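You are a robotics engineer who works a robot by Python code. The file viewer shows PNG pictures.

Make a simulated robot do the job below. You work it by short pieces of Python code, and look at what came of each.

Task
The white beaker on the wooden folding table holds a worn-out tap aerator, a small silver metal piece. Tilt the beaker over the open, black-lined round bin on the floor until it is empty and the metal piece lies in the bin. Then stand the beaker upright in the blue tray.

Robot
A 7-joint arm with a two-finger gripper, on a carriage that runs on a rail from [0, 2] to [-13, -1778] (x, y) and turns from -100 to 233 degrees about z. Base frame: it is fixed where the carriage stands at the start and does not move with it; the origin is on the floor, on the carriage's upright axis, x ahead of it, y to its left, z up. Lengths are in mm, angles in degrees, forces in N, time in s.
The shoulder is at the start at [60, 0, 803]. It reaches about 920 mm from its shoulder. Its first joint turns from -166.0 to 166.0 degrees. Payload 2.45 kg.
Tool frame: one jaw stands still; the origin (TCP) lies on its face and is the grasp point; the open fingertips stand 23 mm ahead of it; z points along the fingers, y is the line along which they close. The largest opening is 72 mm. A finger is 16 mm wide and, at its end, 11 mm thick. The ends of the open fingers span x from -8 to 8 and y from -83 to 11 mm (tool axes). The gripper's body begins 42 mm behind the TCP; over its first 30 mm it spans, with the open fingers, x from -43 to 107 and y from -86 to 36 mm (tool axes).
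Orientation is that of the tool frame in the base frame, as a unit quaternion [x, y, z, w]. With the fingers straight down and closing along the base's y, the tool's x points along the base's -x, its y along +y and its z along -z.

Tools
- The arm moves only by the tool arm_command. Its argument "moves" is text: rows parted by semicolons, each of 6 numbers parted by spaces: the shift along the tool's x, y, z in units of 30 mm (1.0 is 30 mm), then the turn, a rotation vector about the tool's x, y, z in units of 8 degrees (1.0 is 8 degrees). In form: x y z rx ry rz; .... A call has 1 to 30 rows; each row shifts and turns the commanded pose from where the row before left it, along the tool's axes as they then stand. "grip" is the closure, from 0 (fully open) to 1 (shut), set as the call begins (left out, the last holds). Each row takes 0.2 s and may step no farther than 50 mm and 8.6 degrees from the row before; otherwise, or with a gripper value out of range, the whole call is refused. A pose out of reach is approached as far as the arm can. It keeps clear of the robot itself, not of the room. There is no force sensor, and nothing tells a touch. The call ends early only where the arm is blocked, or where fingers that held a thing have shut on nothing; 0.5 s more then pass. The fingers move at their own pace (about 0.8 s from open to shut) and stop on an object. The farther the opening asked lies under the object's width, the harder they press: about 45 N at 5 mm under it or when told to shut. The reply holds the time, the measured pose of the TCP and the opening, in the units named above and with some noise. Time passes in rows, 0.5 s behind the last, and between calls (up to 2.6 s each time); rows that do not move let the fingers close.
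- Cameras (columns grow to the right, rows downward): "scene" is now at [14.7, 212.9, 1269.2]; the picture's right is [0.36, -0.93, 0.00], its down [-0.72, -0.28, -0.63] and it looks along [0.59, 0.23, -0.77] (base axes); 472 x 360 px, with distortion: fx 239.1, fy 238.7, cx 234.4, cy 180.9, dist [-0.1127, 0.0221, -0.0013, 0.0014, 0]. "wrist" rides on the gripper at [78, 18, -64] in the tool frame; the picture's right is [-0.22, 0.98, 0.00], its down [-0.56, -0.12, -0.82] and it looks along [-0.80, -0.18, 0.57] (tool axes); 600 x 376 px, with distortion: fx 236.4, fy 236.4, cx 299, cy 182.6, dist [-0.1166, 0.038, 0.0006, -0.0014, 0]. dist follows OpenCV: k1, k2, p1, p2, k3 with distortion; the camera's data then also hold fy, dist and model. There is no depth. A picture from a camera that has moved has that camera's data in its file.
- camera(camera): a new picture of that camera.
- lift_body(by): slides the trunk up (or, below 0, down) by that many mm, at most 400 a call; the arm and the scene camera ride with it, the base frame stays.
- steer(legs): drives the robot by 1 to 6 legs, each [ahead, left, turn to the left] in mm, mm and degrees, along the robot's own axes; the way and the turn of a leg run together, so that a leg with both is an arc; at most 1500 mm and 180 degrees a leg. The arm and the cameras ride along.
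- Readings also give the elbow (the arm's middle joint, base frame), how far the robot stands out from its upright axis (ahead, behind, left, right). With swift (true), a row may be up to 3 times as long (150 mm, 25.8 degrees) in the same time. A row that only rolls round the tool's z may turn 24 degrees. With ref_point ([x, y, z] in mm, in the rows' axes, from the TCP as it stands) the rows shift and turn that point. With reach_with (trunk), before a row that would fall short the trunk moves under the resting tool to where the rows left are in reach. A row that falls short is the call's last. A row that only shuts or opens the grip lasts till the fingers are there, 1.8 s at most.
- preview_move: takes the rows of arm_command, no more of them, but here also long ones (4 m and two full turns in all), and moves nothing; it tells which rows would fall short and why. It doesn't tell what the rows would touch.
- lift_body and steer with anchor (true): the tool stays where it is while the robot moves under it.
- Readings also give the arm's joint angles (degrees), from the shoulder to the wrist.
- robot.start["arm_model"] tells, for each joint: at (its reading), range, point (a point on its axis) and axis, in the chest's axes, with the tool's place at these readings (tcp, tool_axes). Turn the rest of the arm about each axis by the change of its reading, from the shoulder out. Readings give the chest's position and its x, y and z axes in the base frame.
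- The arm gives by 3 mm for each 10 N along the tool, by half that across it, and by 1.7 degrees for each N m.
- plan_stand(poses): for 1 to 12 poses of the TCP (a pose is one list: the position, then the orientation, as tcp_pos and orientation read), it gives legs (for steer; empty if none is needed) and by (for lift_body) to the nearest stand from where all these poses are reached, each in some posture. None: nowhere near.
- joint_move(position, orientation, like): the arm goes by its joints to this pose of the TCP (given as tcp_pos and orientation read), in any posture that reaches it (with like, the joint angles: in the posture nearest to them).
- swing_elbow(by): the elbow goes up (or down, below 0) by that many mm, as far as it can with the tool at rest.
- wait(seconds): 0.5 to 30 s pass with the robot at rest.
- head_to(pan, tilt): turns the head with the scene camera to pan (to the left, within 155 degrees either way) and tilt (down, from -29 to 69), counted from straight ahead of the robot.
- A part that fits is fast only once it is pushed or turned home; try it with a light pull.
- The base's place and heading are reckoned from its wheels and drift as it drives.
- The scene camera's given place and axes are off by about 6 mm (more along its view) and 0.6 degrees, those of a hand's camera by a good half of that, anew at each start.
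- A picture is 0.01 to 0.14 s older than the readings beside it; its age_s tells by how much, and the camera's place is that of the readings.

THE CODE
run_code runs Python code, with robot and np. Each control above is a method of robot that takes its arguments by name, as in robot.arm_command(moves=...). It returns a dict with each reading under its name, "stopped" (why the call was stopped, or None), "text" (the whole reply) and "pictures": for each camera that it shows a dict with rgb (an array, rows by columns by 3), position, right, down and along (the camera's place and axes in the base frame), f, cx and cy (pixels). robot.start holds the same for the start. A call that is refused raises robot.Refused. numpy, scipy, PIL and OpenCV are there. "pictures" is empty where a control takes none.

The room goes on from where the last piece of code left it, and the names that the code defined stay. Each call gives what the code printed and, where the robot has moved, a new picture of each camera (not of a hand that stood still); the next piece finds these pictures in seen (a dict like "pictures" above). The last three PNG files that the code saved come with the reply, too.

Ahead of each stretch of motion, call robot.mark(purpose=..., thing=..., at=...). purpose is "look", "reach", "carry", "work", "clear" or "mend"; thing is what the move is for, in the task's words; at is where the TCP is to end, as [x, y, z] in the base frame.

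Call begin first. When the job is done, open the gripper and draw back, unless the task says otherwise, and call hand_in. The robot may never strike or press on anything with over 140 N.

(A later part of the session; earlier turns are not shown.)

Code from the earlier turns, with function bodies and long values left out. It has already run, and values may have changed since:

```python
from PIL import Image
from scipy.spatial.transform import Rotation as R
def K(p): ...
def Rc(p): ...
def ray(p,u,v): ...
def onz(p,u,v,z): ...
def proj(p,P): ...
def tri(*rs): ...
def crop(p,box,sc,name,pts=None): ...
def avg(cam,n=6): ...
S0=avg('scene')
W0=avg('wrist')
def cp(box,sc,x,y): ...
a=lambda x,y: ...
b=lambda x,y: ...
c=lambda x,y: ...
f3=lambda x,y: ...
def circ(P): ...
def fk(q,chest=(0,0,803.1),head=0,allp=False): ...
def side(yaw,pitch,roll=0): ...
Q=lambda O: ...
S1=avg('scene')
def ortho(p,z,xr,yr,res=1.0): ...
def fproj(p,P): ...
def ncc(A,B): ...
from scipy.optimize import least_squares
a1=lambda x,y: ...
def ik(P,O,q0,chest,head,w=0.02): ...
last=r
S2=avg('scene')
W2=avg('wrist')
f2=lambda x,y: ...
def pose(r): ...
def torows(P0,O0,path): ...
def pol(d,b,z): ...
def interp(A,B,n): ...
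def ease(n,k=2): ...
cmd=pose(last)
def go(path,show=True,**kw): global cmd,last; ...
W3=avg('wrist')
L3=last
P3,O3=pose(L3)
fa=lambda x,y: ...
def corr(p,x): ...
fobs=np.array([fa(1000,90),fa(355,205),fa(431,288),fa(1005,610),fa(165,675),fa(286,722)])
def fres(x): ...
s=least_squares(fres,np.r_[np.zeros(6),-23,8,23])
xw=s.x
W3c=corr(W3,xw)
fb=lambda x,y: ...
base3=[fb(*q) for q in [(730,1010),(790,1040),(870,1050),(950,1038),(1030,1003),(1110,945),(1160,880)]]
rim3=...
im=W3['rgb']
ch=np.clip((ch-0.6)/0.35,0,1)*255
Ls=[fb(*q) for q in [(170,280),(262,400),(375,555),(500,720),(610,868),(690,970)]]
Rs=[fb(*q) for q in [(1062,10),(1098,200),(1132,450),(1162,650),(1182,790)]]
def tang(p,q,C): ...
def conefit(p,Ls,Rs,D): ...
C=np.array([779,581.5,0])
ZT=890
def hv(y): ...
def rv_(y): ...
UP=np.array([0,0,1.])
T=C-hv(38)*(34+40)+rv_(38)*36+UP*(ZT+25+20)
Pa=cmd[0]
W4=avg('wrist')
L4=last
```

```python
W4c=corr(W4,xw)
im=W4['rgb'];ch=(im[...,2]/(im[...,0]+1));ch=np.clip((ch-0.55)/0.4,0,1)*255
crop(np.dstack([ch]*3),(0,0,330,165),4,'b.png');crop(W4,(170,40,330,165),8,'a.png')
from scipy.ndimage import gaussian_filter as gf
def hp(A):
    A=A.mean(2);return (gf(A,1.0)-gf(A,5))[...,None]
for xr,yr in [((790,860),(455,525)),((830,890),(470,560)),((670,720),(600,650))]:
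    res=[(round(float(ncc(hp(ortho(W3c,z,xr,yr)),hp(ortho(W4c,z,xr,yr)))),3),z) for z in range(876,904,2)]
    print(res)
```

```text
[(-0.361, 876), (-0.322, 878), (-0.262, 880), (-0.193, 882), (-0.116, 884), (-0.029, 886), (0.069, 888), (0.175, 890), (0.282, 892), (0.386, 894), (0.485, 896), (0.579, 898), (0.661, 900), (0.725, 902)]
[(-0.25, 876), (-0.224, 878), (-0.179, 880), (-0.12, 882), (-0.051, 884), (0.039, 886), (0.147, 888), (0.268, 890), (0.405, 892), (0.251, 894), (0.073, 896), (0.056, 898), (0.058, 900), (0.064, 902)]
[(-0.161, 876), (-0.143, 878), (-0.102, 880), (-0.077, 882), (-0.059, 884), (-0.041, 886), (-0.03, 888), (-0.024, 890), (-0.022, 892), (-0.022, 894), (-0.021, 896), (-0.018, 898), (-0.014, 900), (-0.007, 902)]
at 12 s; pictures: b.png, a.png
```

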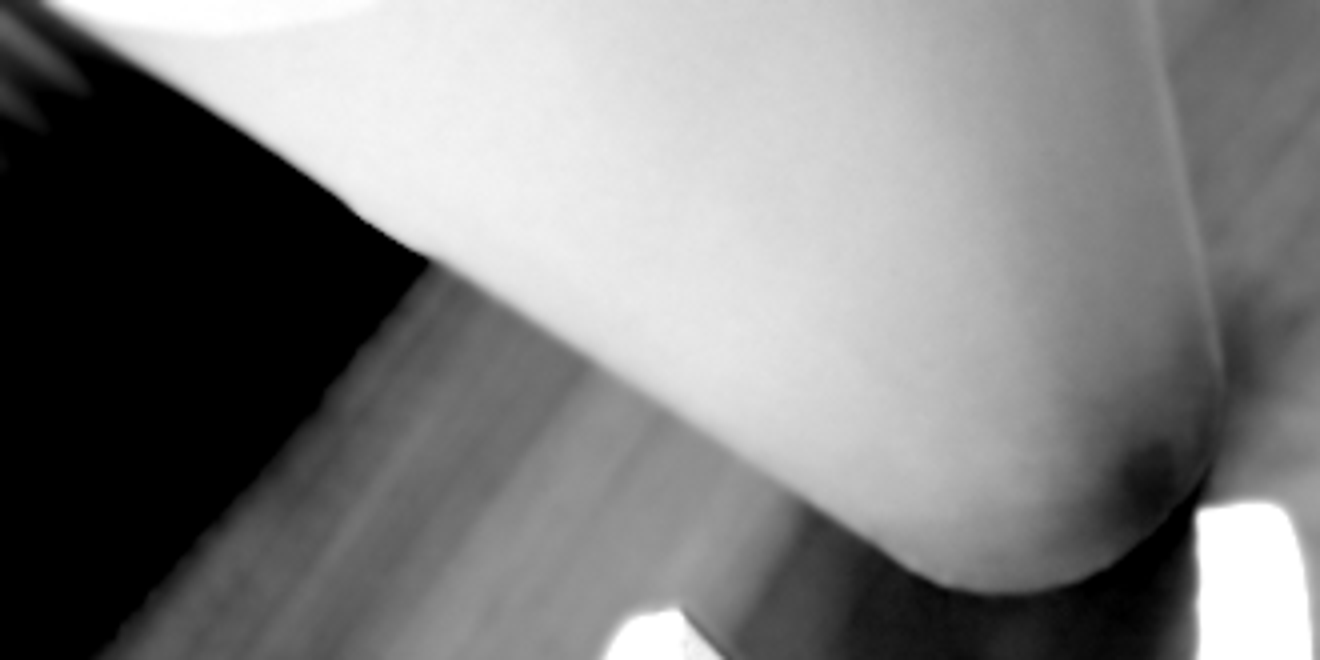

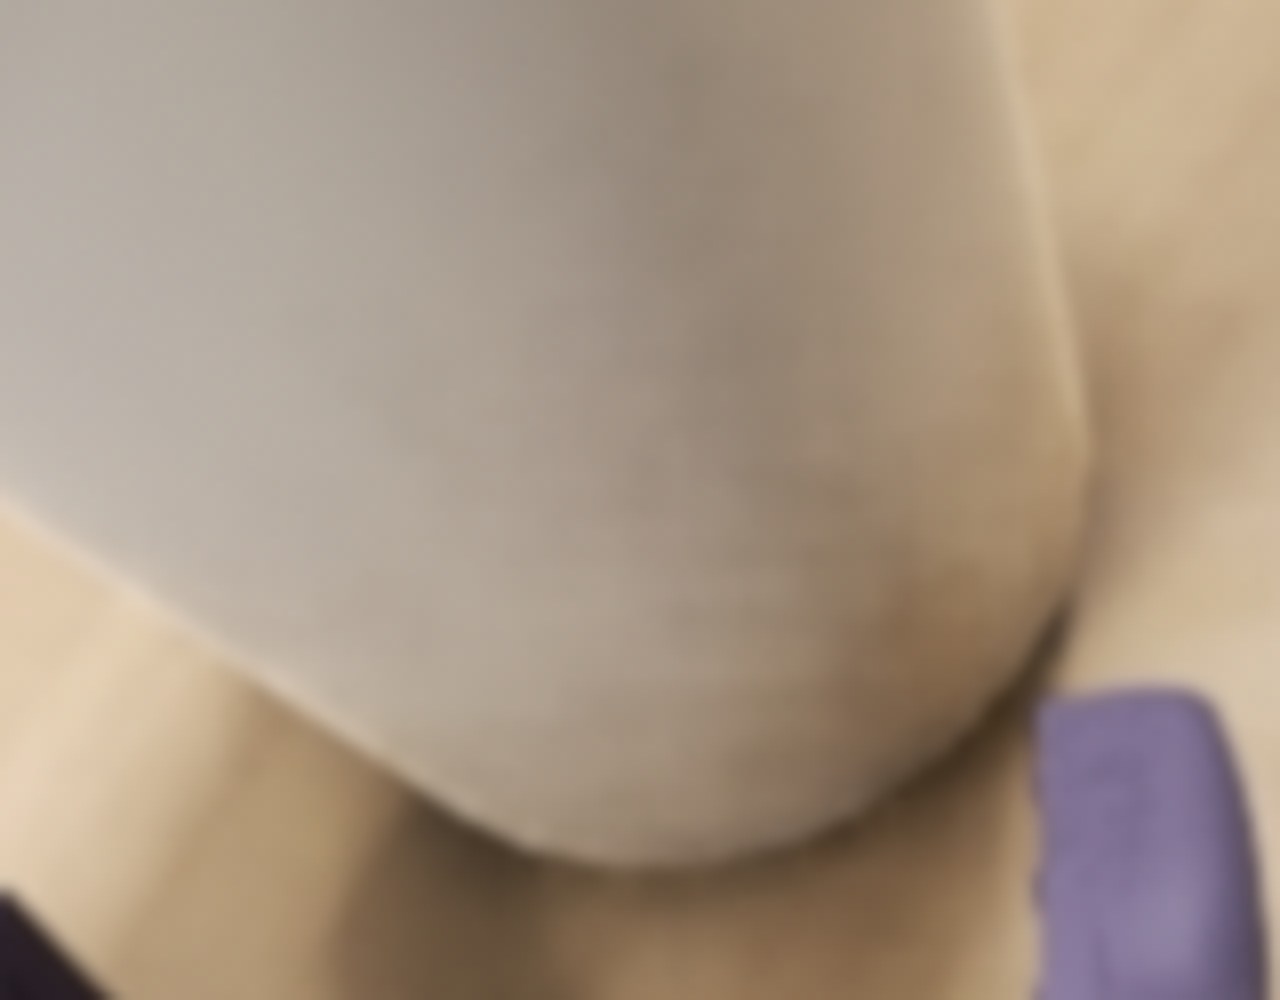

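```python
g4=lambda x,y:cp((0,0),4,x,y); a4=lambda x,y:cp((170,40),8,x,y)
L4s=[g4(*q) for q in [(120,55),(250,138),(480,291),(600,367),(750,464),(850,529)]]
R4s=[g4(*q) for q in [(1154,10),(1178,140),(1203,260),(1222,370)]]
base4=[a4(*q) for q in [(520,850),(600,868),(680,870),(770,850),(860,808),(950,748),(1025,670),(1068,595),(1088,520)]]
rim4=[g4(*q) for q in [(100,22),(200,36),(300,24),(370,4)]]
def resid(x,full=False):
    C=x[:2];zb,rb,zr,rr=x[2:6]
    xw_=x[6:15];xs=x[15:21];n3=x[21:27];n4=x[27:33]
    A=corr(corr(W3,n3),xw_);B=corr(corr(W4,n4),xw_);out=[]
    rad=lambda z:rb+(rr-rb)*(z-zb)/(zr-zb)
    for p,sides,base,rim in ((A,Ls+Rs,base3,rim3),(B,L4s+R4s,base4,rim4)):
        for q in sides: z,d=tang(p,q,C);out.append((abs(d)-rad(z))/.3)
        for q in base: out.append((np.linalg.norm(onz(p,*q,zb)[:2]-C)-rb)/.4)
        for q in rim: out.append((np.linalg.norm(onz(p,*q,zr)[:2]-C)-rr)/.6)
    for p,q in ((S0,a(351,219)),(S1,a1(395,262)),(S2,f3(1078,271))):
        out+=list((fproj(corr(p,xs),np.r_[C,zr+1])[0]-q)/.5)
    out+=list((fproj(corr(W2,xw_),np.r_[C,zr+1])[0]-f2(705,463))/.8)
    X=x[33:36]
    for p,q in ((corr(S0,xs),a(868,412)),(corr(S1,xs),a1(938,374)),(corr(S2,xs),f3(1195,351)),(corr(W0,xw_),b(497,893)),(A,f2(941,50))):
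        out+=list((fproj(p,X)[0]-q)/.6)
    X=np.r_[x[36:38],x[35]+1]
    for p,q in ((corr(S0,xs),f3(431,405)),(corr(S1,xs),f3(486,552)),(corr(S2,xs),f3(821,460)),(corr(W2,xw_),f2(946,159))):
        out+=list((fproj(p,X)[0]-q)/.7)
    out.append((zb-x[35]-1.5)/1.5)
    return np.r_[out,fres(xw_),xs[:3]/6,xs[3:]/.6,n3[:3]/.7,n3[3:]/.1,n4[:3]/.7,n4[3:]/.1]
x0=np.r_[779,581,893,35,1005,42,xw,np.zeros(18),965,441,890,363,594]
s=least_squares(resid,x0);X=s.x;cov=np.linalg.inv(s.jac.T@s.jac);sd=np.sqrt(np.diag(cov))
print(X[:6],sd[:6]);print(X[6:15],X[15:21]);print(X[21:33]);print(X[33:],sd[33:]);print(s.fun.round(1))
P4,O4=pose(L4);print(O4.T@(W4['position']-P4),O3.T@(W3['position']-P3))
```

```text
[ 774.91  574.67  901.35   34.34 1009.11   40.3 ] [0.9  1.16 1.45 0.32 0.75 0.35]
[ -3.91  -3.58  -4.64  -0.09   0.55  -0.1  -30.12   7.39  22.96] [ 2.2   0.27 -9.9  -0.13 -0.05 -0.1 ]
[ 0.4  -0.2  -0.03 -0.02  0.03  0.02 -0.11  0.29  0.29  0.03 -0.01 -0.01]
[949.67 438.47 899.41 353.03 583.68] [2.5  0.97 1.64 1.36 1.93]
[ 0.2 -0.3  0.6  0.3  0.6 -0.5 -0.9  1.2  0.   0.1 -0.1 -0.4  0.1  0.2  0.  -1.  -0.3  0.4  0.7 -0.6 -0.1 -0.2  0.4  0.7 -0.2 -0.7 -0.1  0.7  0.5
 -0.4 -0.5  0.5  0.  -0.1 -0.1 -0.3 -0.8 -0.  -1.   0.3 -0.1  0.1 -0.4 -1.  -0.   1.1  1.5  0.9 -0.1  0.  -0.2 -0.4 -0.4 -1.1 -0.2 -0.3 -0.4  0.4
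  0.3 -0.7  0.5  0.8 -0.5  0.7  0.5 -0.1  0.4  0.8 -0.1  0.   0.1 -0.2  0.1  1.   0.6 -0.6  0.3  0.2  0.3  0.  -0.2 -0.9 -0.  -0.5 -0.4 -0.2 -0.5
  1.  -1.2 -0.   2.4 -1.  -0.9 -1.2 -0.2  1.6 -0.3 -1.5 -0.1  0.4  0.  -1.7 -0.2 -0.1 -0.2  0.6 -0.3 -0.  -0.2  0.3  0.2 -0.2  0.4  0.4  0.3 -0.1
 -0.1]
[ 76.92  17.39 -64.56] [ 76.49  18.08 -63.56]
at 12 s; pictures: none, as the robot has not moved
```

```python
xw=X[6:15].copy();xs=X[15:21].copy()
C=np.array([774.9,574.7,0]);ZT=900
T=C-hv(38)*(24.1+14)+rv_(38)*36.1+UP*924
robot.mark(purpose='reach',thing='white beaker',at=T.round().tolist())
Pa=cmd[0]
r=go([(Pa+(T-Pa)*t,side(38,22+1*t)) for t in ease(3,1)])
W5=avg('wrist');L5=last
crop(W5,(0,0,600,376),2,'b.png');crop(W5,(130,70,340,220),6,'a.png')
im=W5['rgb'];ch=(im[...,2]/(im[...,0]+1));ch=np.clip((ch-0.5)/0.45,0,1)*255
crop(np.dstack([ch]*3),(0,0,340,220),4,'c.png')
```

```text
t: 13.4
tcp_pos: [768.4, 521.8, 923.8]
orientation: [0.789, 0.272, 0.522, -0.179]
width: 72.3
joint angles: [-9.6, 72.0, -26.8, 46.5, -58.2, -17.5, -91.7]
elbow: [354.6, 288.0, 1092.5]
joints allow a turn about the tool's z of: [360.0, -160.0]
trunk travel left (down, up): [-485.0, 105.0]
robot x, y, heading: [-2.4, -0.7, 32.8]
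stands out: [953.0, 1195.0, 245.0, 1727.0]
chest position: [-0.2, -0.5, 1001.8]
chest axes: [[0.839, 0.5441, 0.0001], [-0.5441, 0.839, 0.0], [-0.0001, -0.0001, 1.0]]
head pan, tilt: [21.1, 50.7]
stopped None err [ 1.3 -1.  -0.2] [-0.05 -0.05 -0.07]
at 13 s; pictures: scene, wrist, b.png, a.png, c.png
```

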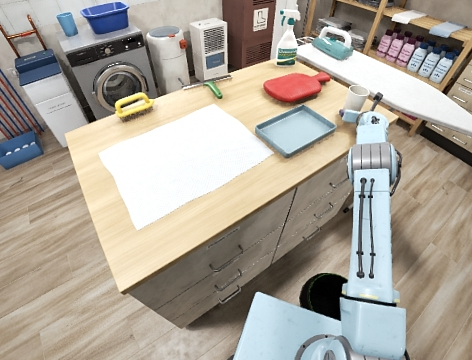

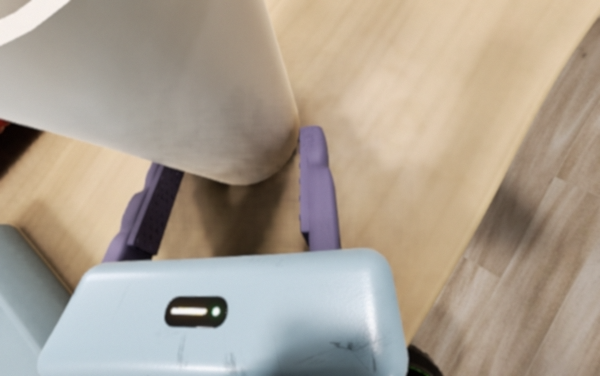

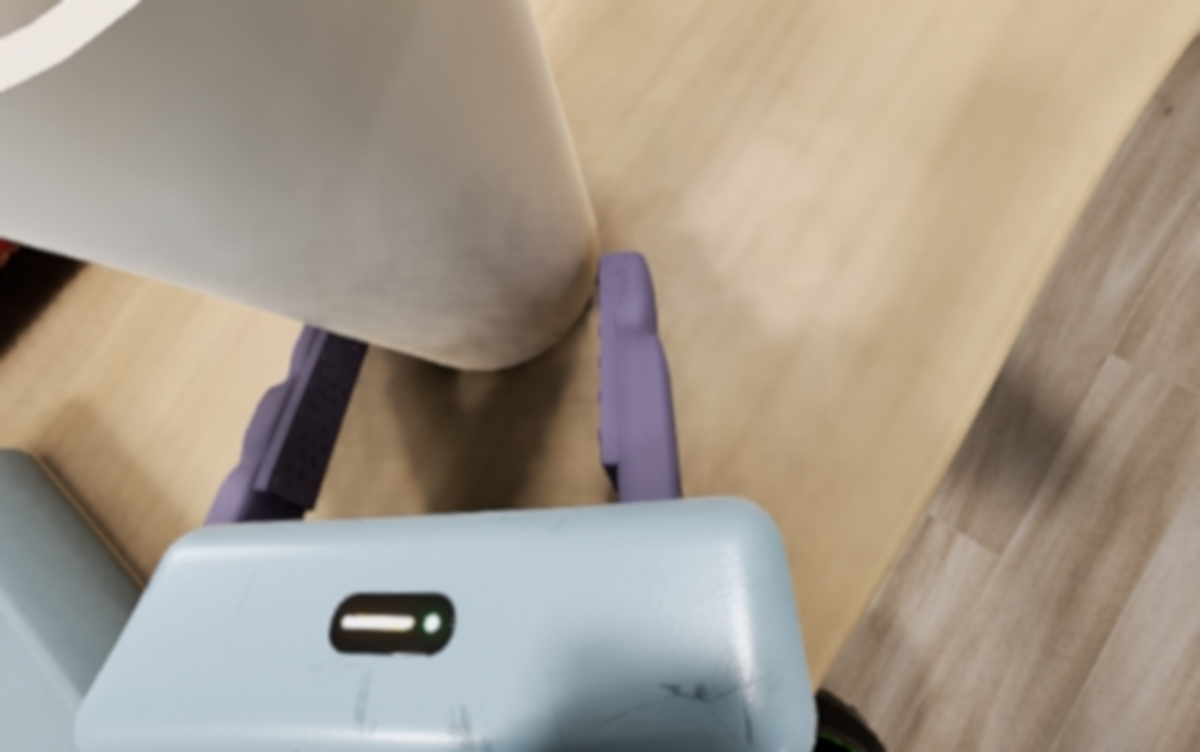

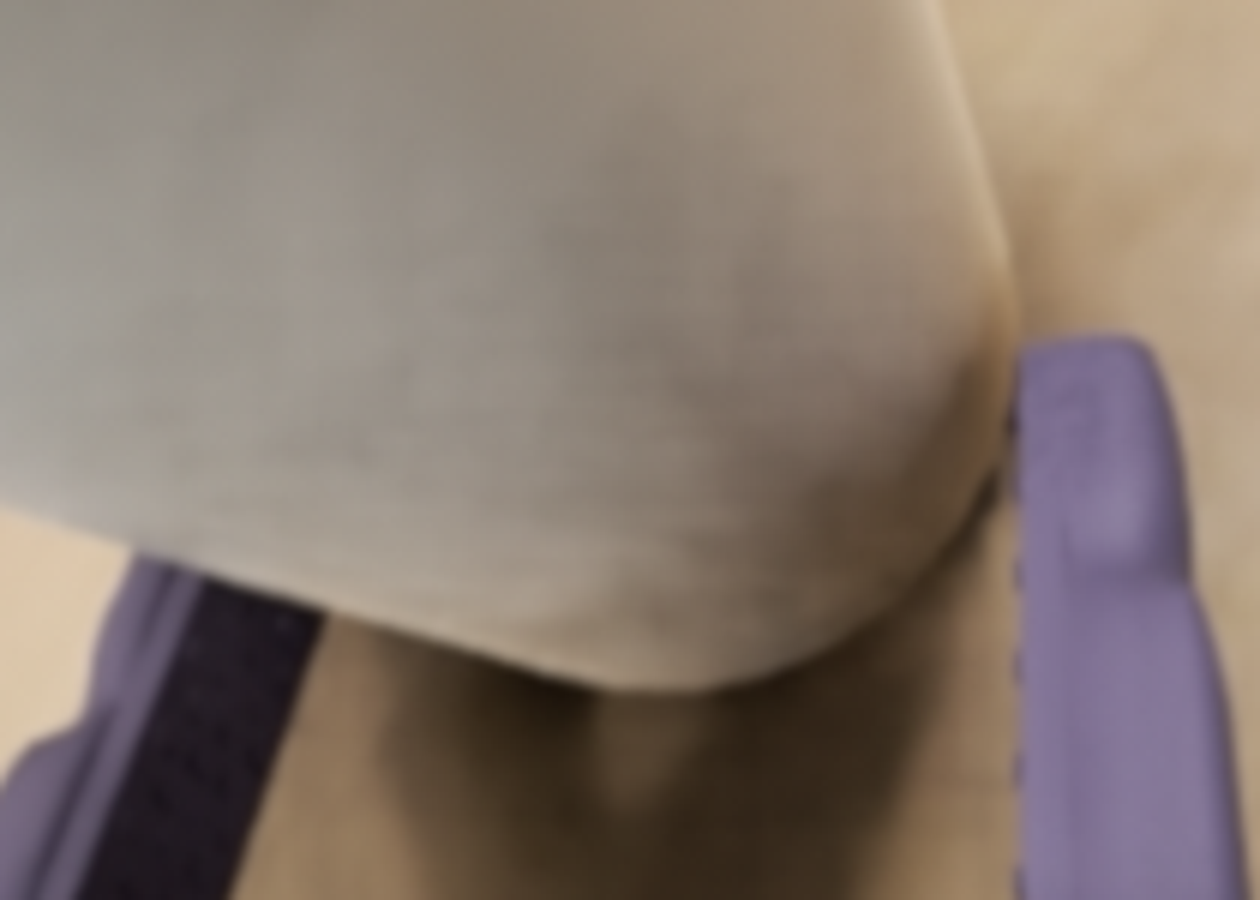

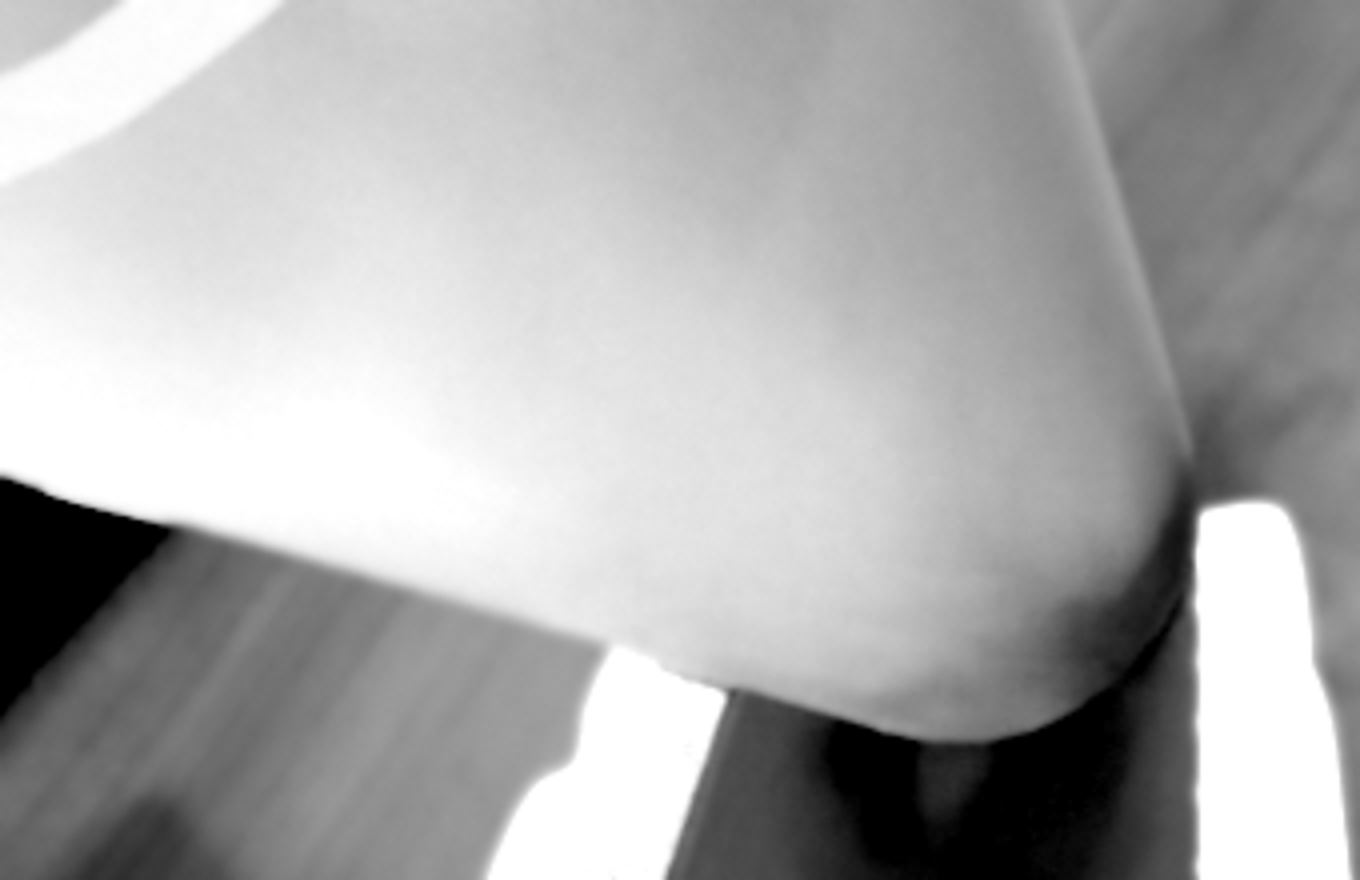

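```python
a5=lambda x,y:cp((130,70),6,x,y)
L5s=[g4(*q) for q in [(200,529),(350,570),(500,613),(780,700)]]+[f2(10,241)]
R5s=[g4(*q) for q in [(1066,10),(1110,150),(1153,300),(1187,420)]]
base5=[a5(*q) for q in [(600,686),(680,694),(760,683),(850,638),(930,560),(990,475),(1019,320)]]
rim5=[f2(*q) for q in [(3,91),(60,63),(100,34),(138,2)]]
# one camera-in-tool transform for all wrist views
Ws=[(W3,L3),(W4,L4),(W5,L5)]
for W,L in Ws+[(W0,robot.start)]:
    P,O=pose(L);print(O.T@(W['position']-P),(O.T@Rc(W)).T.round(4).tolist())
def resid(x):
    C=x[:2];zb,rb,zr,rr=x[2:6]
    xw_=x[6:15];xs=x[15:21];n3=x[21:27];n4=x[27:33];n5=x[38:44]
    A=corr(corr(W3,n3),xw_);B=corr(corr(W4,n4),xw_);E=corr(corr(W5,n5),xw_);out=[]
    rad=lambda z:rb+(rr-rb)*(z-zb)/(zr-zb)
    for p,sides,base,rim in ((A,Ls+Rs,base3,rim3),(B,L4s+R4s,base4,rim4),(E,L5s+R5s,base5,rim5)):
        for q in sides: z,d=tang(p,q,C);out.append((abs(d)-rad(z))/.3)
        for q in base: out.append((np.linalg.norm(onz(p,*q,zb)[:2]-C)-rb)/.4)
        for q in rim: out.append((np.linalg.norm(onz(p,*q,zr)[:2]-C)-rr)/.6)
    for p,q in ((S0,a(351,219)),(S1,a1(395,262)),(S2,f3(1078,271))):
        out+=list((fproj(corr(p,xs),np.r_[C,zr+1])[0]-q)/.5)
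    out+=list((fproj(corr(W2,xw_),np.r_[C,zr+1])[0]-f2(705,463))/.8)
    X=x[33:36]
    for p,q in ((corr(S0,xs),a(868,412)),(corr(S1,xs),a1(938,374)),(corr(S2,xs),f3(1195,351)),(corr(W0,xw_),b(497,893)),(A,f2(941,50))):
        out+=list((fproj(p,X)[0]-q)/.6)
    X=np.r_[x[36:38],x[35]+1]
    for p,q in ((corr(S0,xs),f3(431,405)),(corr(S1,xs),f3(486,552)),(corr(S2,xs),f3(821,460)),(corr(W2,xw_),f2(946,159))):
        out+=list((fproj(p,X)[0]-q)/.7)
    out.append((zb-x[35]-1)/1.)
    return np.r_[out,fres(xw_),xs[:3]/6,xs[3:]/.6,n3[:3]/.7,n3[3:]/.1,n4[:3]/.7,n4[3:]/.1,n5[:3]/.7,n5[3:]/.1]
s=least_squares(resid,np.r_[X[:38],np.zeros(6)]);X=s.x;sd=np.sqrt(np.diag(np.linalg.inv(s.jac.T@s.jac)))
print(X[:6],sd[:6]);print(X[6:15],X[15:21]);print(X[21:33],X[38:]);print(X[33:38],sd[33:38]);print(s.fun.round(1))
xw=X[6:15].copy();xs=X[15:21].copy()
# camera in tool frame as calibrated on the fingers
Wc=corr(W3,xw);camP=O3.T@(Wc['position']-P3);camR=O3.T@Rc(Wc)
E=corr(corr(W5,X[38:44]),xw);Ot=Rc(E)@camR.T;Pt=E['position']-Ot@camP
print('true tcp',Pt,'cmd',cmd[0],'beaker axis at z 920 in tool',Ot.T@(np.r_[X[:2],920]-Pt),'fwd',(np.r_[X[:2],920]-Pt)@hv(38))
print(robot.camera(camera='wrist')['text'])
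```

```text
[ 76.49  18.08 -63.56] [[-0.2179, 0.9761, -0.0003], [-0.5598, -0.1253, -0.819], [-0.7994, -0.1783, 0.5737]]
[ 76.92  17.39 -64.56] [[-0.2174, 0.9762, -0.003], [-0.562, -0.1276, -0.8172], [-0.7981, -0.1759, 0.5762]]
[ 77.13  18.15 -64.1 ] [[-0.219, 0.9758, 0.001], [-0.5603, -0.1248, -0.819], [-0.799, -0.1798, 0.5739]]
[ 77.95  17.4  -61.71] [[-0.2168, 0.9762, 0.0004], [-0.5603, -0.1242, -0.819], [-0.7994, -0.1778, 0.5739]]
[ 775.56  575.12  900.84   34.53 1008.96   40.44] [0.67 0.9  1.14 0.26 0.61 0.29]
[ -3.91  -3.4   -4.66  -0.03   0.55  -0.08 -30.18   7.37  22.93] [  2.05   0.39 -10.01  -0.12  -0.04  -0.1 ]
[ 0.5  -0.37 -0.14 -0.04  0.04  0.03  0.1  -0.12  0.32  0.02 -0.01  0.  ] [-0.31  0.62  0.24  0.06  0.   -0.03]
[949.51 438.23 899.71 352.77 583.48] [2.1  0.89 1.34 1.28 1.8 ]
[ 0.3 -0.2  0.6  0.3  0.5 -0.7 -0.8  1.2 -0.   0.  -0.3 -0.5  0.1  0.2  0.  -1.  -0.3  0.4  0.9 -0.5 -0.  -0.2  0.5  0.7 -0.1 -0.6  0.   0.8  0.6
 -0.1 -0.3  0.7  0.1 -0.1 -0.2 -0.2 -0.7  0.  -1.1  0.1 -0.2  0.  -0.4 -1.  -0.   1.1  1.5  0.9 -0.   0.1 -0.2 -0.4 -0.5 -0.9 -1.   1.  -0.  -0.4
  0.4  0.4  0.3 -0.2  0.4  1.4  0.8 -0.9  0.  -1.1 -0.2  0.2 -0.  -0.3 -0.4 -1.1 -0.2 -0.4 -0.5  0.3  0.4 -0.4  0.6  0.8 -0.4  0.7  0.6 -0.1  0.4
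  1.  -0.1  0.1  0.1 -0.2  0.1  1.   0.6 -0.5  0.3  0.2  0.1 -0.  -0.3 -0.8  0.  -0.5 -0.4 -0.2 -0.7  1.  -1.1 -0.1  2.5 -1.  -0.9 -1.2 -0.1  1.6
 -0.2 -1.6 -0.2  0.3  0.1 -1.7 -0.2 -0.1 -0.2  0.7 -0.5 -0.2 -0.4  0.4  0.3  0.1 -0.2  0.5  0.2 -0.1  0.  -0.4  0.9  0.3  0.6  0.  -0.3]
true tcp [767.59 521.8  924.38] cmd [767.1 522.8 924. ] beaker axis at z 920 in tool [ 11.24 -37.08  37.75] fwd 39.11308626883034
taken
at 13 s; pictures: none, as the robot has not moved
```

```python
Pa=cmd[0];O=cmd[1]
T=Pa+hv(38)*24.5-rv_(38)*0.75-UP*4.0
robot.mark(purpose='reach',thing='white beaker',at=T.round().tolist())
path=[(Pa+hv(38)*f-rv_(38)*0.75-UP*d,O) for f,d in [(4,2.5),(8,4),(12,4),(16,4),(20.5,4),(24.5,4)]]
print(robot.preview_move(moves=torows(*cmd,path))['text'])
r=go(path)
W6=avg('wrist');L6=last
def toolcam(p):
    q=dict(p);q['position']=camP;q['right'],q['down'],q['along']=camR.T;return q
th=np.radians(np.arange(0,360,6))
ring=lambda C,r,z:np.c_[C[0]+r*np.cos(th),C[1]+r*np.sin(th),np.full(len(th),z)]
Pt6=Pt+(T-Pa)
pts=fproj(toolcam(W6),(ring(X[:2],X[3],X[2])-Pt6)@Ot)
crop(W6,(0,0,600,376),2,'b.png');crop(W6,(130,100,340,260),6,'a.png',pts)
```

```text
every row is in reach
t: 14.8
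tcp_pos: [783.9, 537.1, 920.6]
orientation: [0.79, 0.273, 0.519, -0.179]
width: 72.3
joint angles: [-7.7, 79.2, -31.6, 30.2, -88.7, -17.4, -54.7]
elbow: [371.5, 282.1, 1043.5]
joints allow a turn about the tool's z of: [230.0, -120.0]
trunk travel left (down, up): [-485.0, 105.0]
robot x, y, heading: [-2.4, -0.7, 32.8]
stands out: [976.0, 1195.0, 245.0, 1727.0]
chest position: [-0.2, -0.5, 1001.8]
chest axes: [[0.839, 0.5441, 0.0002], [-0.5441, 0.839, 0.0], [-0.0001, -0.0001, 1.0]]
head pan, tilt: [21.1, 50.7]
stopped None err [-2.05 -1.37  0.6 ] [ 0.09 -0.4  -0.07]
at 15 s; pictures: scene, wrist, b.png, a.png
```

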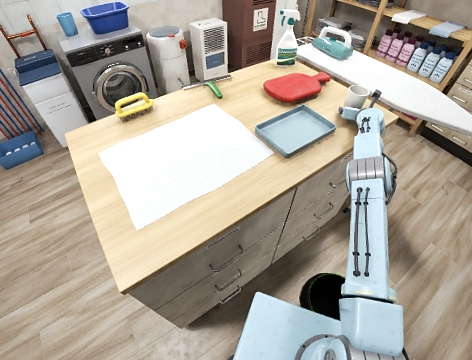

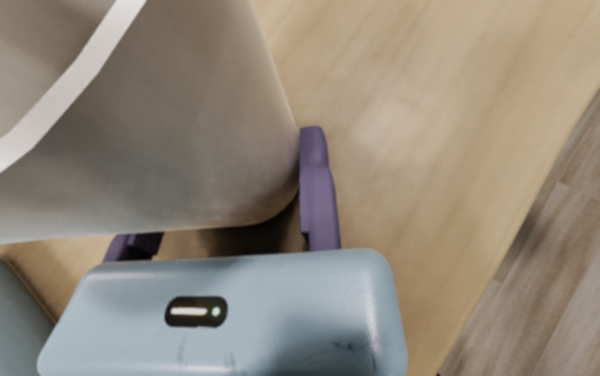

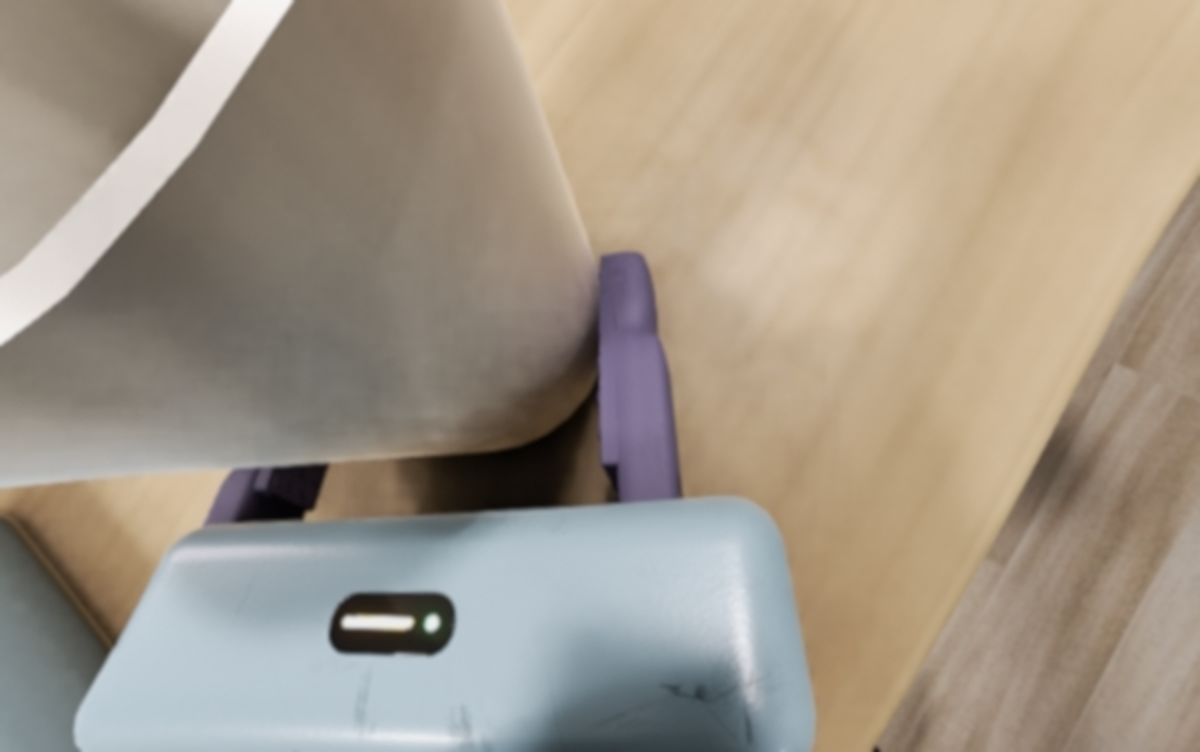

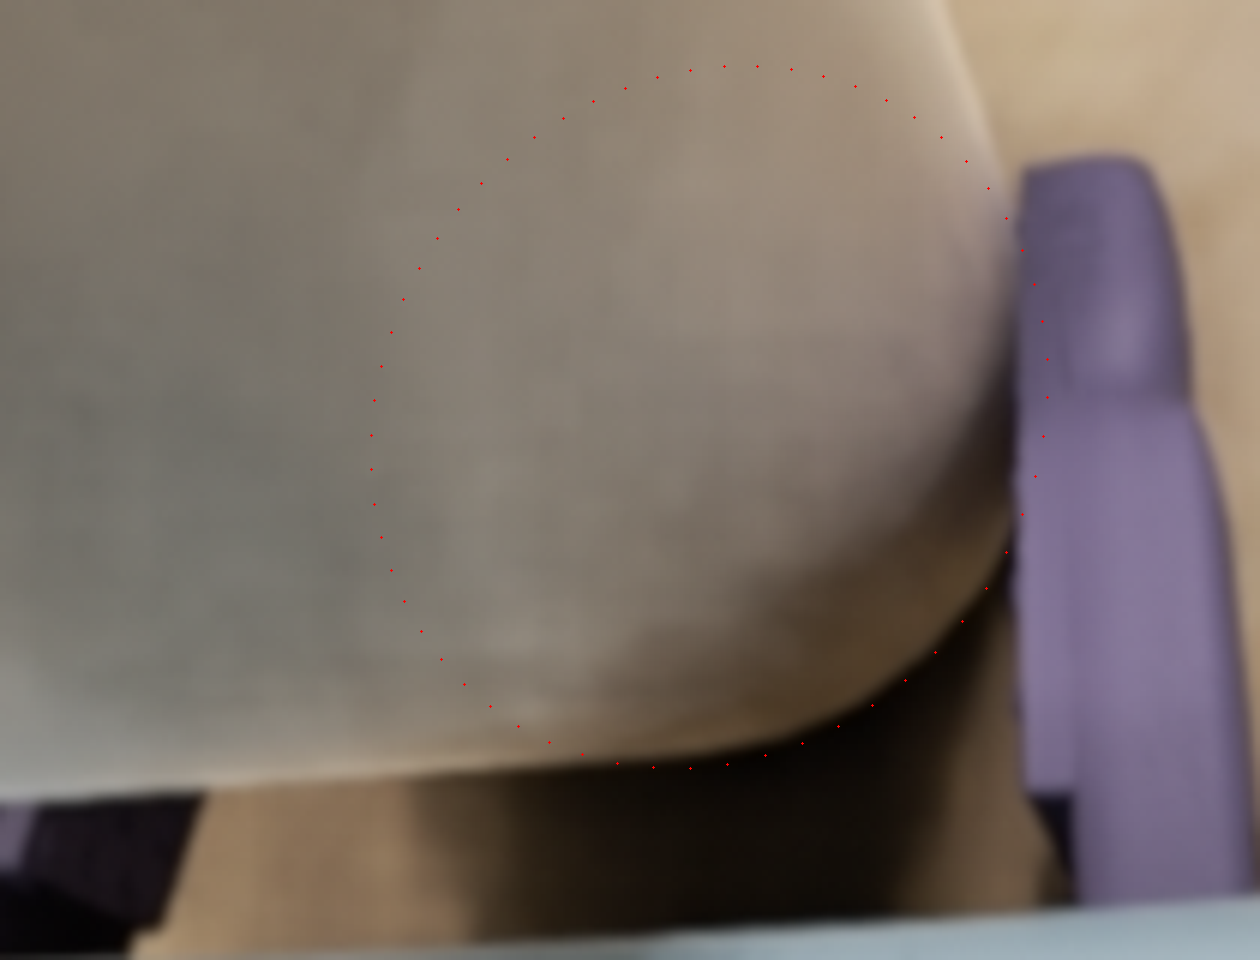

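```python
r=go([cmd,cmd,cmd],grip=0.25)
W7=avg('wrist');L7=last
crop(W7,(0,0,600,376),2,'b.png')
```

```text
t: 16.0
tcp_pos: [785.3, 537.7, 920.8]
orientation: [0.79, 0.273, 0.519, -0.179]
width: 67.0
joint angles: [-7.7, 79.6, -32.4, 29.4, -89.6, -17.7, -52.9]
elbow: [369.5, 280.8, 1043.3]
joints allow a turn about the tool's z of: [230.0, -120.0]
trunk travel left (down, up): [-485.0, 105.0]
robot x, y, heading: [-2.4, -0.7, 32.8]
stands out: [977.0, 1195.0, 245.0, 1727.0]
chest position: [-0.1, -0.4, 1001.8]
chest axes: [[0.839, 0.5441, 0.0], [-0.5441, 0.839, 0.0], [0.0, 0.0, 1.0]]
head pan, tilt: [21.1, 50.7]
stopped None err [-0.65 -0.77  0.8 ] [ 0.09 -0.4  -0.07]
at 16 s; pictures: scene, wrist, b.png
```

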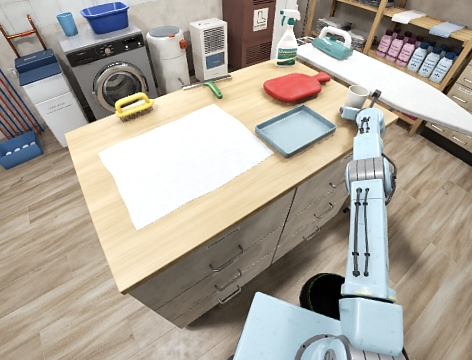

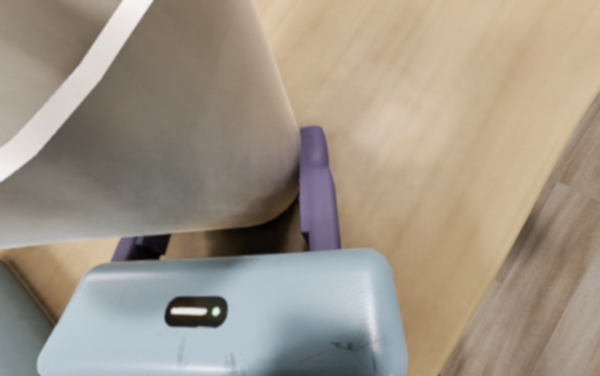

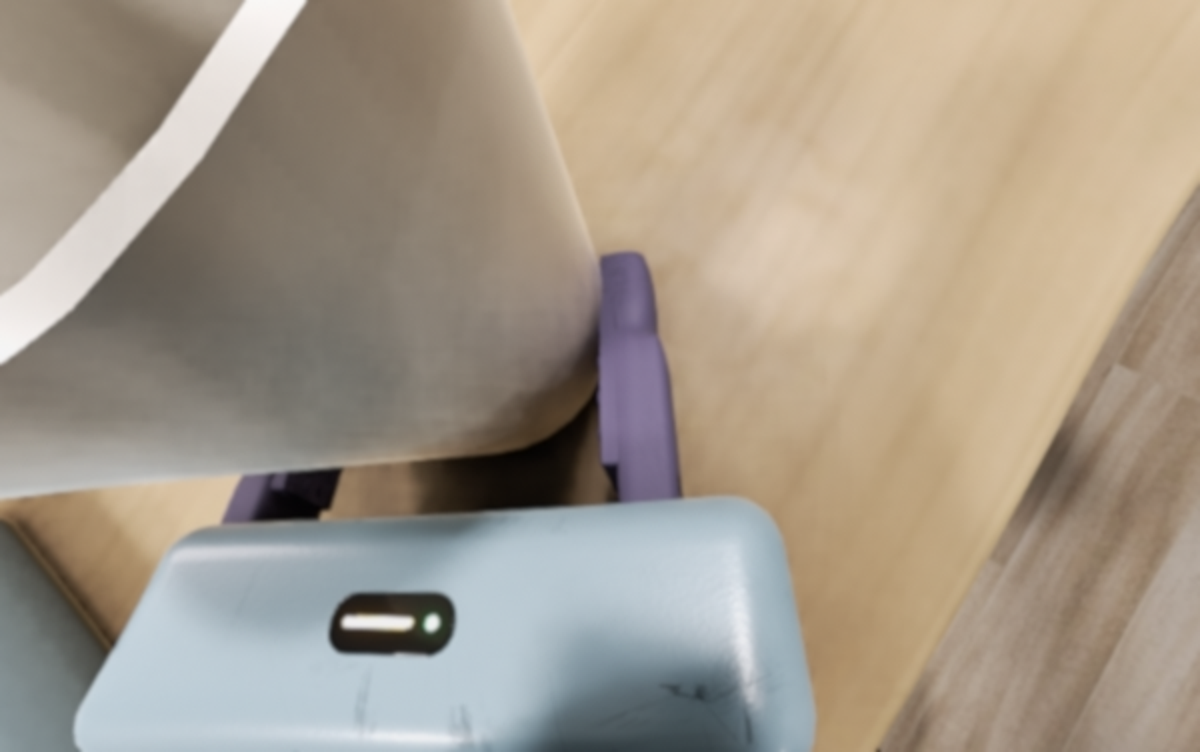

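```python
S0c,S1c,S2c=[corr(p,xs) for p in (S0,S1,S2)]
r0=[c(*q) for q in [(550,190),(400,235),(305,370),(295,500),(350,615),(450,710),(620,757),(770,715),(875,530),(840,370),(720,235)]]
print('floor',circ([onz(S0c,*c(*q),5) for q in [(345,510),(375,485),(420,468),(480,465),(550,490),(610,545),(650,620),(657,690),(650,730)]]))
def greenpts(p,box):
    im=p['rgb'];m=(im[...,1]-np.maximum(im[...,0],im[...,2])>12);v,u=np.nonzero(m)
    k=(u>box[0])&(u<box[2])&(v>box[1])&(v<box[3]);return list(zip(u[k],v[k]))
for z in (250,275,300,325):
    print(z,[circ([onz(p,*q,z) for q in greenpts(p,(250,230,370,330))]) for p in (S0c,S1c,S2c)])
for nm,q0,q1,q2,w in [('NR',(484,383),(529,543),(862,459),(900,156)),('FR',(623,230),(636,390),(1008,380),(735,338)),('FL',(477,208),(517,358),(910,315),(843,373)),('NL',(320,337),(391,493),(765,381),(1028,234))]:
    print(nm,tri(ray(S0c,*f3(*q0)),ray(S1c,*f3(*q1)),ray(S2c,*f3(*q2)),ray(corr(W2,xw),*f2(*w))))
G=cmd  # grasp pose
Pa,O=cmd
path=[(Pa-hv(38)*f+UP*d,O) for f,d in [(2,5),(8,16),(20,30),(36,42),(50,50)]]
robot.mark(purpose='carry',thing='white beaker',at=path[-1][0].round().tolist())
r=go(path)
W8=avg('wrist');L8=last
crop(W8,(0,0,600,376),2,'b.png')
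```

```text
floor (array([421.9, 105.1]), np.float64(96.0), np.float64(1.04))
250 [(array([438.5, 100.3]), np.float64(126.0), np.float64(1.49)), (array([442.8, 129.8]), np.float64(97.3), np.float64(0.54)), (array([439.4, 101.2]), np.float64(125.6), np.float64(1.68))]
275 [(array([428.1, 102.9]), np.float64(122.9), np.float64(1.45)), (array([434. , 131.4]), np.float64(95.3), np.float64(0.53)), (array([428.3, 102.8]), np.float64(123.1), np.float64(1.65))]
300 [(array([417.6, 105.6]), np.float64(119.8), np.float64(1.42)), (array([425.2, 133. ]), np.float64(93.3), np.float64(0.52)), (array([417.1, 104.4]), np.float64(120.5), np.float64(1.61))]
325 [(array([407.2, 108.2]), np.float64(116.8), np.float64(1.38)), (array([416.3, 134.7]), np.float64(91.4), np.float64(0.51)), (array([406., 106.]), np.float64(118.0), np.float64(1.58))]
NR (array([365.02, 532.86, 925.02]), [1.8044471359032461, 1.7510126618758077, 6.5701557745552, 9.613629121178908])
FR (array([609.31, 527.5 , 935.02]), [3.1431384036400614, 2.0269382861012852, 2.85638342054456, 5.926756464022347])
FL (array([617.11, 701.86, 932.17]), [2.4536204168878415, 4.0680430687240365, 1.3747183554566529, 0.4289703056754224])
NL (array([369.7 , 708.75, 926.33]), [1.9674638734146057, 1.6986656440360062, 1.988772615578657, 1.8937727122844008])
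t: 17.5
tcp_pos: [746.4, 506.9, 969.7]
orientation: [0.789, 0.273, 0.52, -0.18]
width: 70.6
joint angles: [-10.1, 62.8, -23.0, 58.0, -52.9, -18.2, -102.2]
elbow: [334.7, 274.8, 1154.2]
joints allow a turn about the tool's z of: [360.0, -160.0]
trunk travel left (down, up): [-485.0, 105.0]
robot x, y, heading: [-2.4, -0.7, 32.8]
stands out: [927.0, 1195.0, 245.0, 1727.0]
chest position: [1.0, 0.1, 1002.5]
chest axes: [[0.839, 0.5441, -0.0002], [-0.5441, 0.839, 0.0001], [0.0002, 0.0, 1.0]]
head pan, tilt: [21.1, 50.7]
stopped None err [-0.15 -0.79 -0.3 ] [ 0.17 -0.22 -0.06]
at 18 s; pictures: scene, wrist, b.png
```

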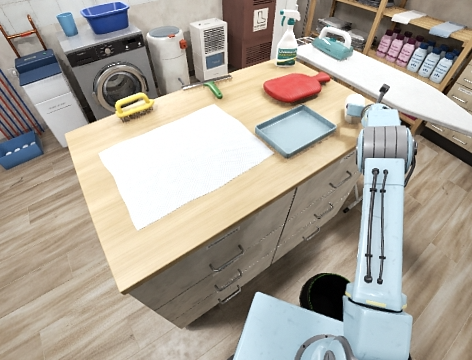

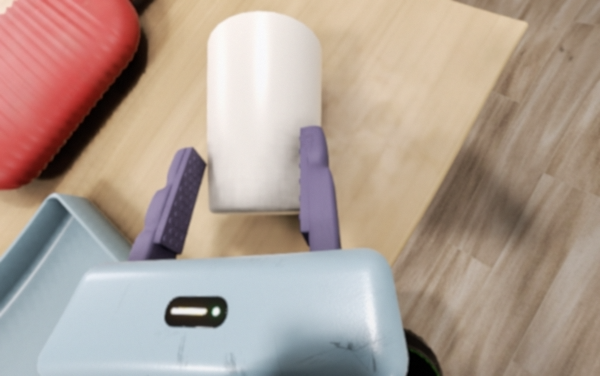

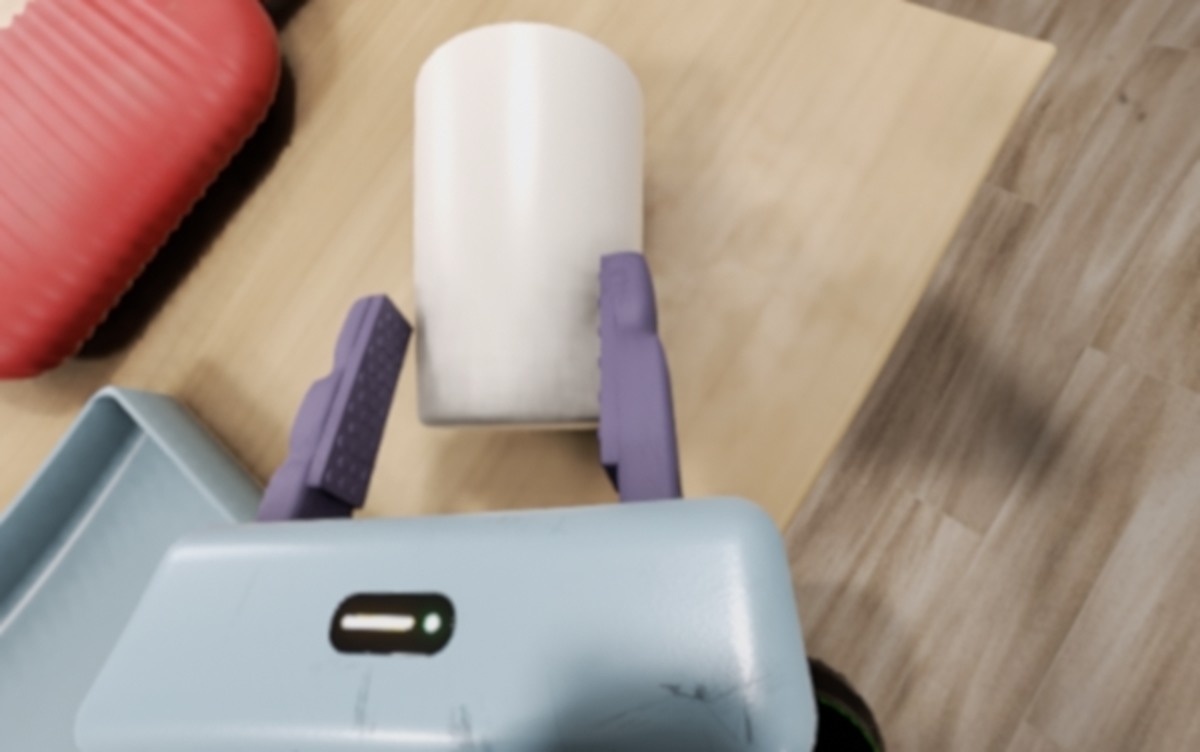

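```python
Image.fromarray(L8['pictures']['wrist']['rgb']).resize((1200,752)).save('a.png') if L8['pictures'] else print('no pics')
W9=avg('wrist');S9=avg('scene')
print(np.abs(W9['rgb']-W8['rgb']).mean(),np.abs(W9['rgb']-W8['rgb']).max())
crop(W9,(0,0,600,376),2,'b.png');crop(S9,(300,60,440,170),9,'c.png')
```

```text
no pics
0.3489836977935382 2.166666666666657
at 18 s; pictures: b.png, c.png
```

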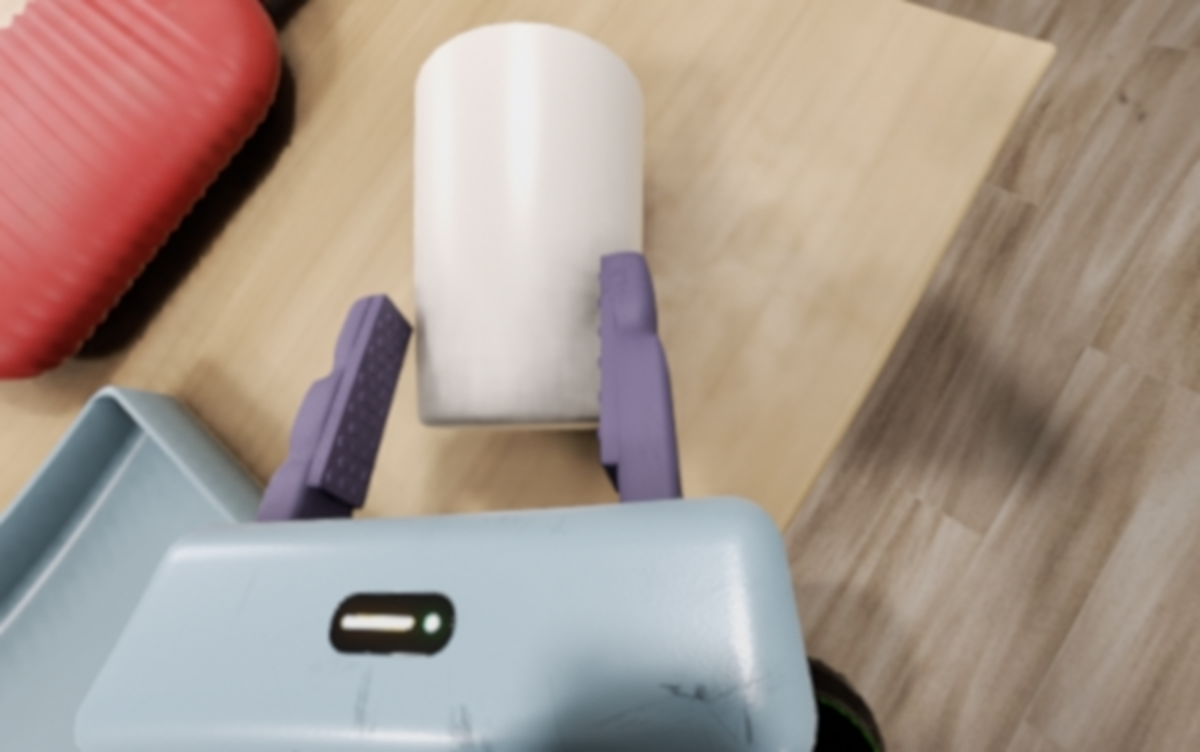

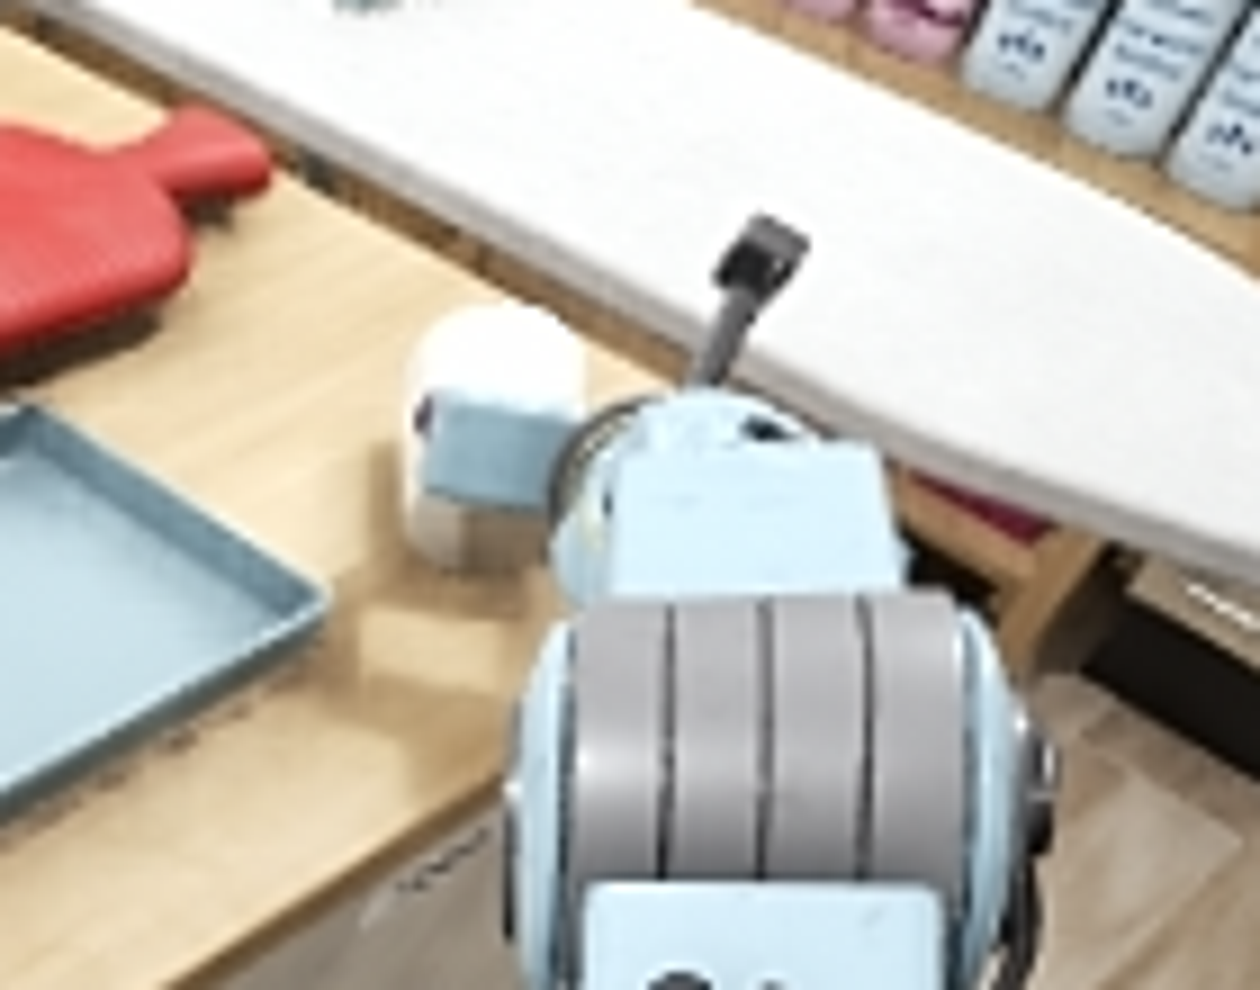

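```python
tc=toolcam(W9)
for q,xx in ((f2(385,295),7.4),(f2(413,329),-7.4),(f2(342,302),7.4)):
    o,d=ray(tc,*q);print('finger corner',o+d*(xx-o[0])/d[0])
crop(W9,(180,0,350,230),5,'a.png')
rr=robot.camera(camera='wrist');print({k:v for k,v in rr.items() if k!='pictures'},rr['pictures']['wrist']['age_s'])
print({k:v for k,v in L8.items() if k not in('pictures','text')})
```

```text
finger corner [  7.4  -58.22  22.39]
finger corner [ -7.4  -58.35  22.6 ]
finger corner [  7.4  -71.98  22.85]
{'stopped': None, 'text': 'taken', 'taken': ''} 0.039
{'stopped': None, 't': 17.5, 'tcp_pos': [746.4, 506.9, 969.7], 'orientation': [0.789, 0.273, 0.52, -0.18], 'width': 70.6, 'joint angles': [-10.1, 62.8, -23.0, 58.0, -52.9, -18.2, -102.2], 'elbow': [334.7, 274.8, 1154.2], "joints allow a turn about the tool's z of": [360.0, -160.0], 'trunk travel left (down, up)': [-485.0, 105.0], 'robot x, y, heading': [-2.4, -0.7, 32.8], 'stands out': [927.0, 1195.0, 245.0, 1727.0], 'chest position': [1.0, 0.1, 1002.5], 'chest axes': [[0.839, 0.5441, -0.0002], [-0.5441, 0.839, 0.0001], [0.0002, 0.0, 1.0]], 'head pan, tilt': [21.1, 50.7]}
at 18 s; pictures: a.png
```

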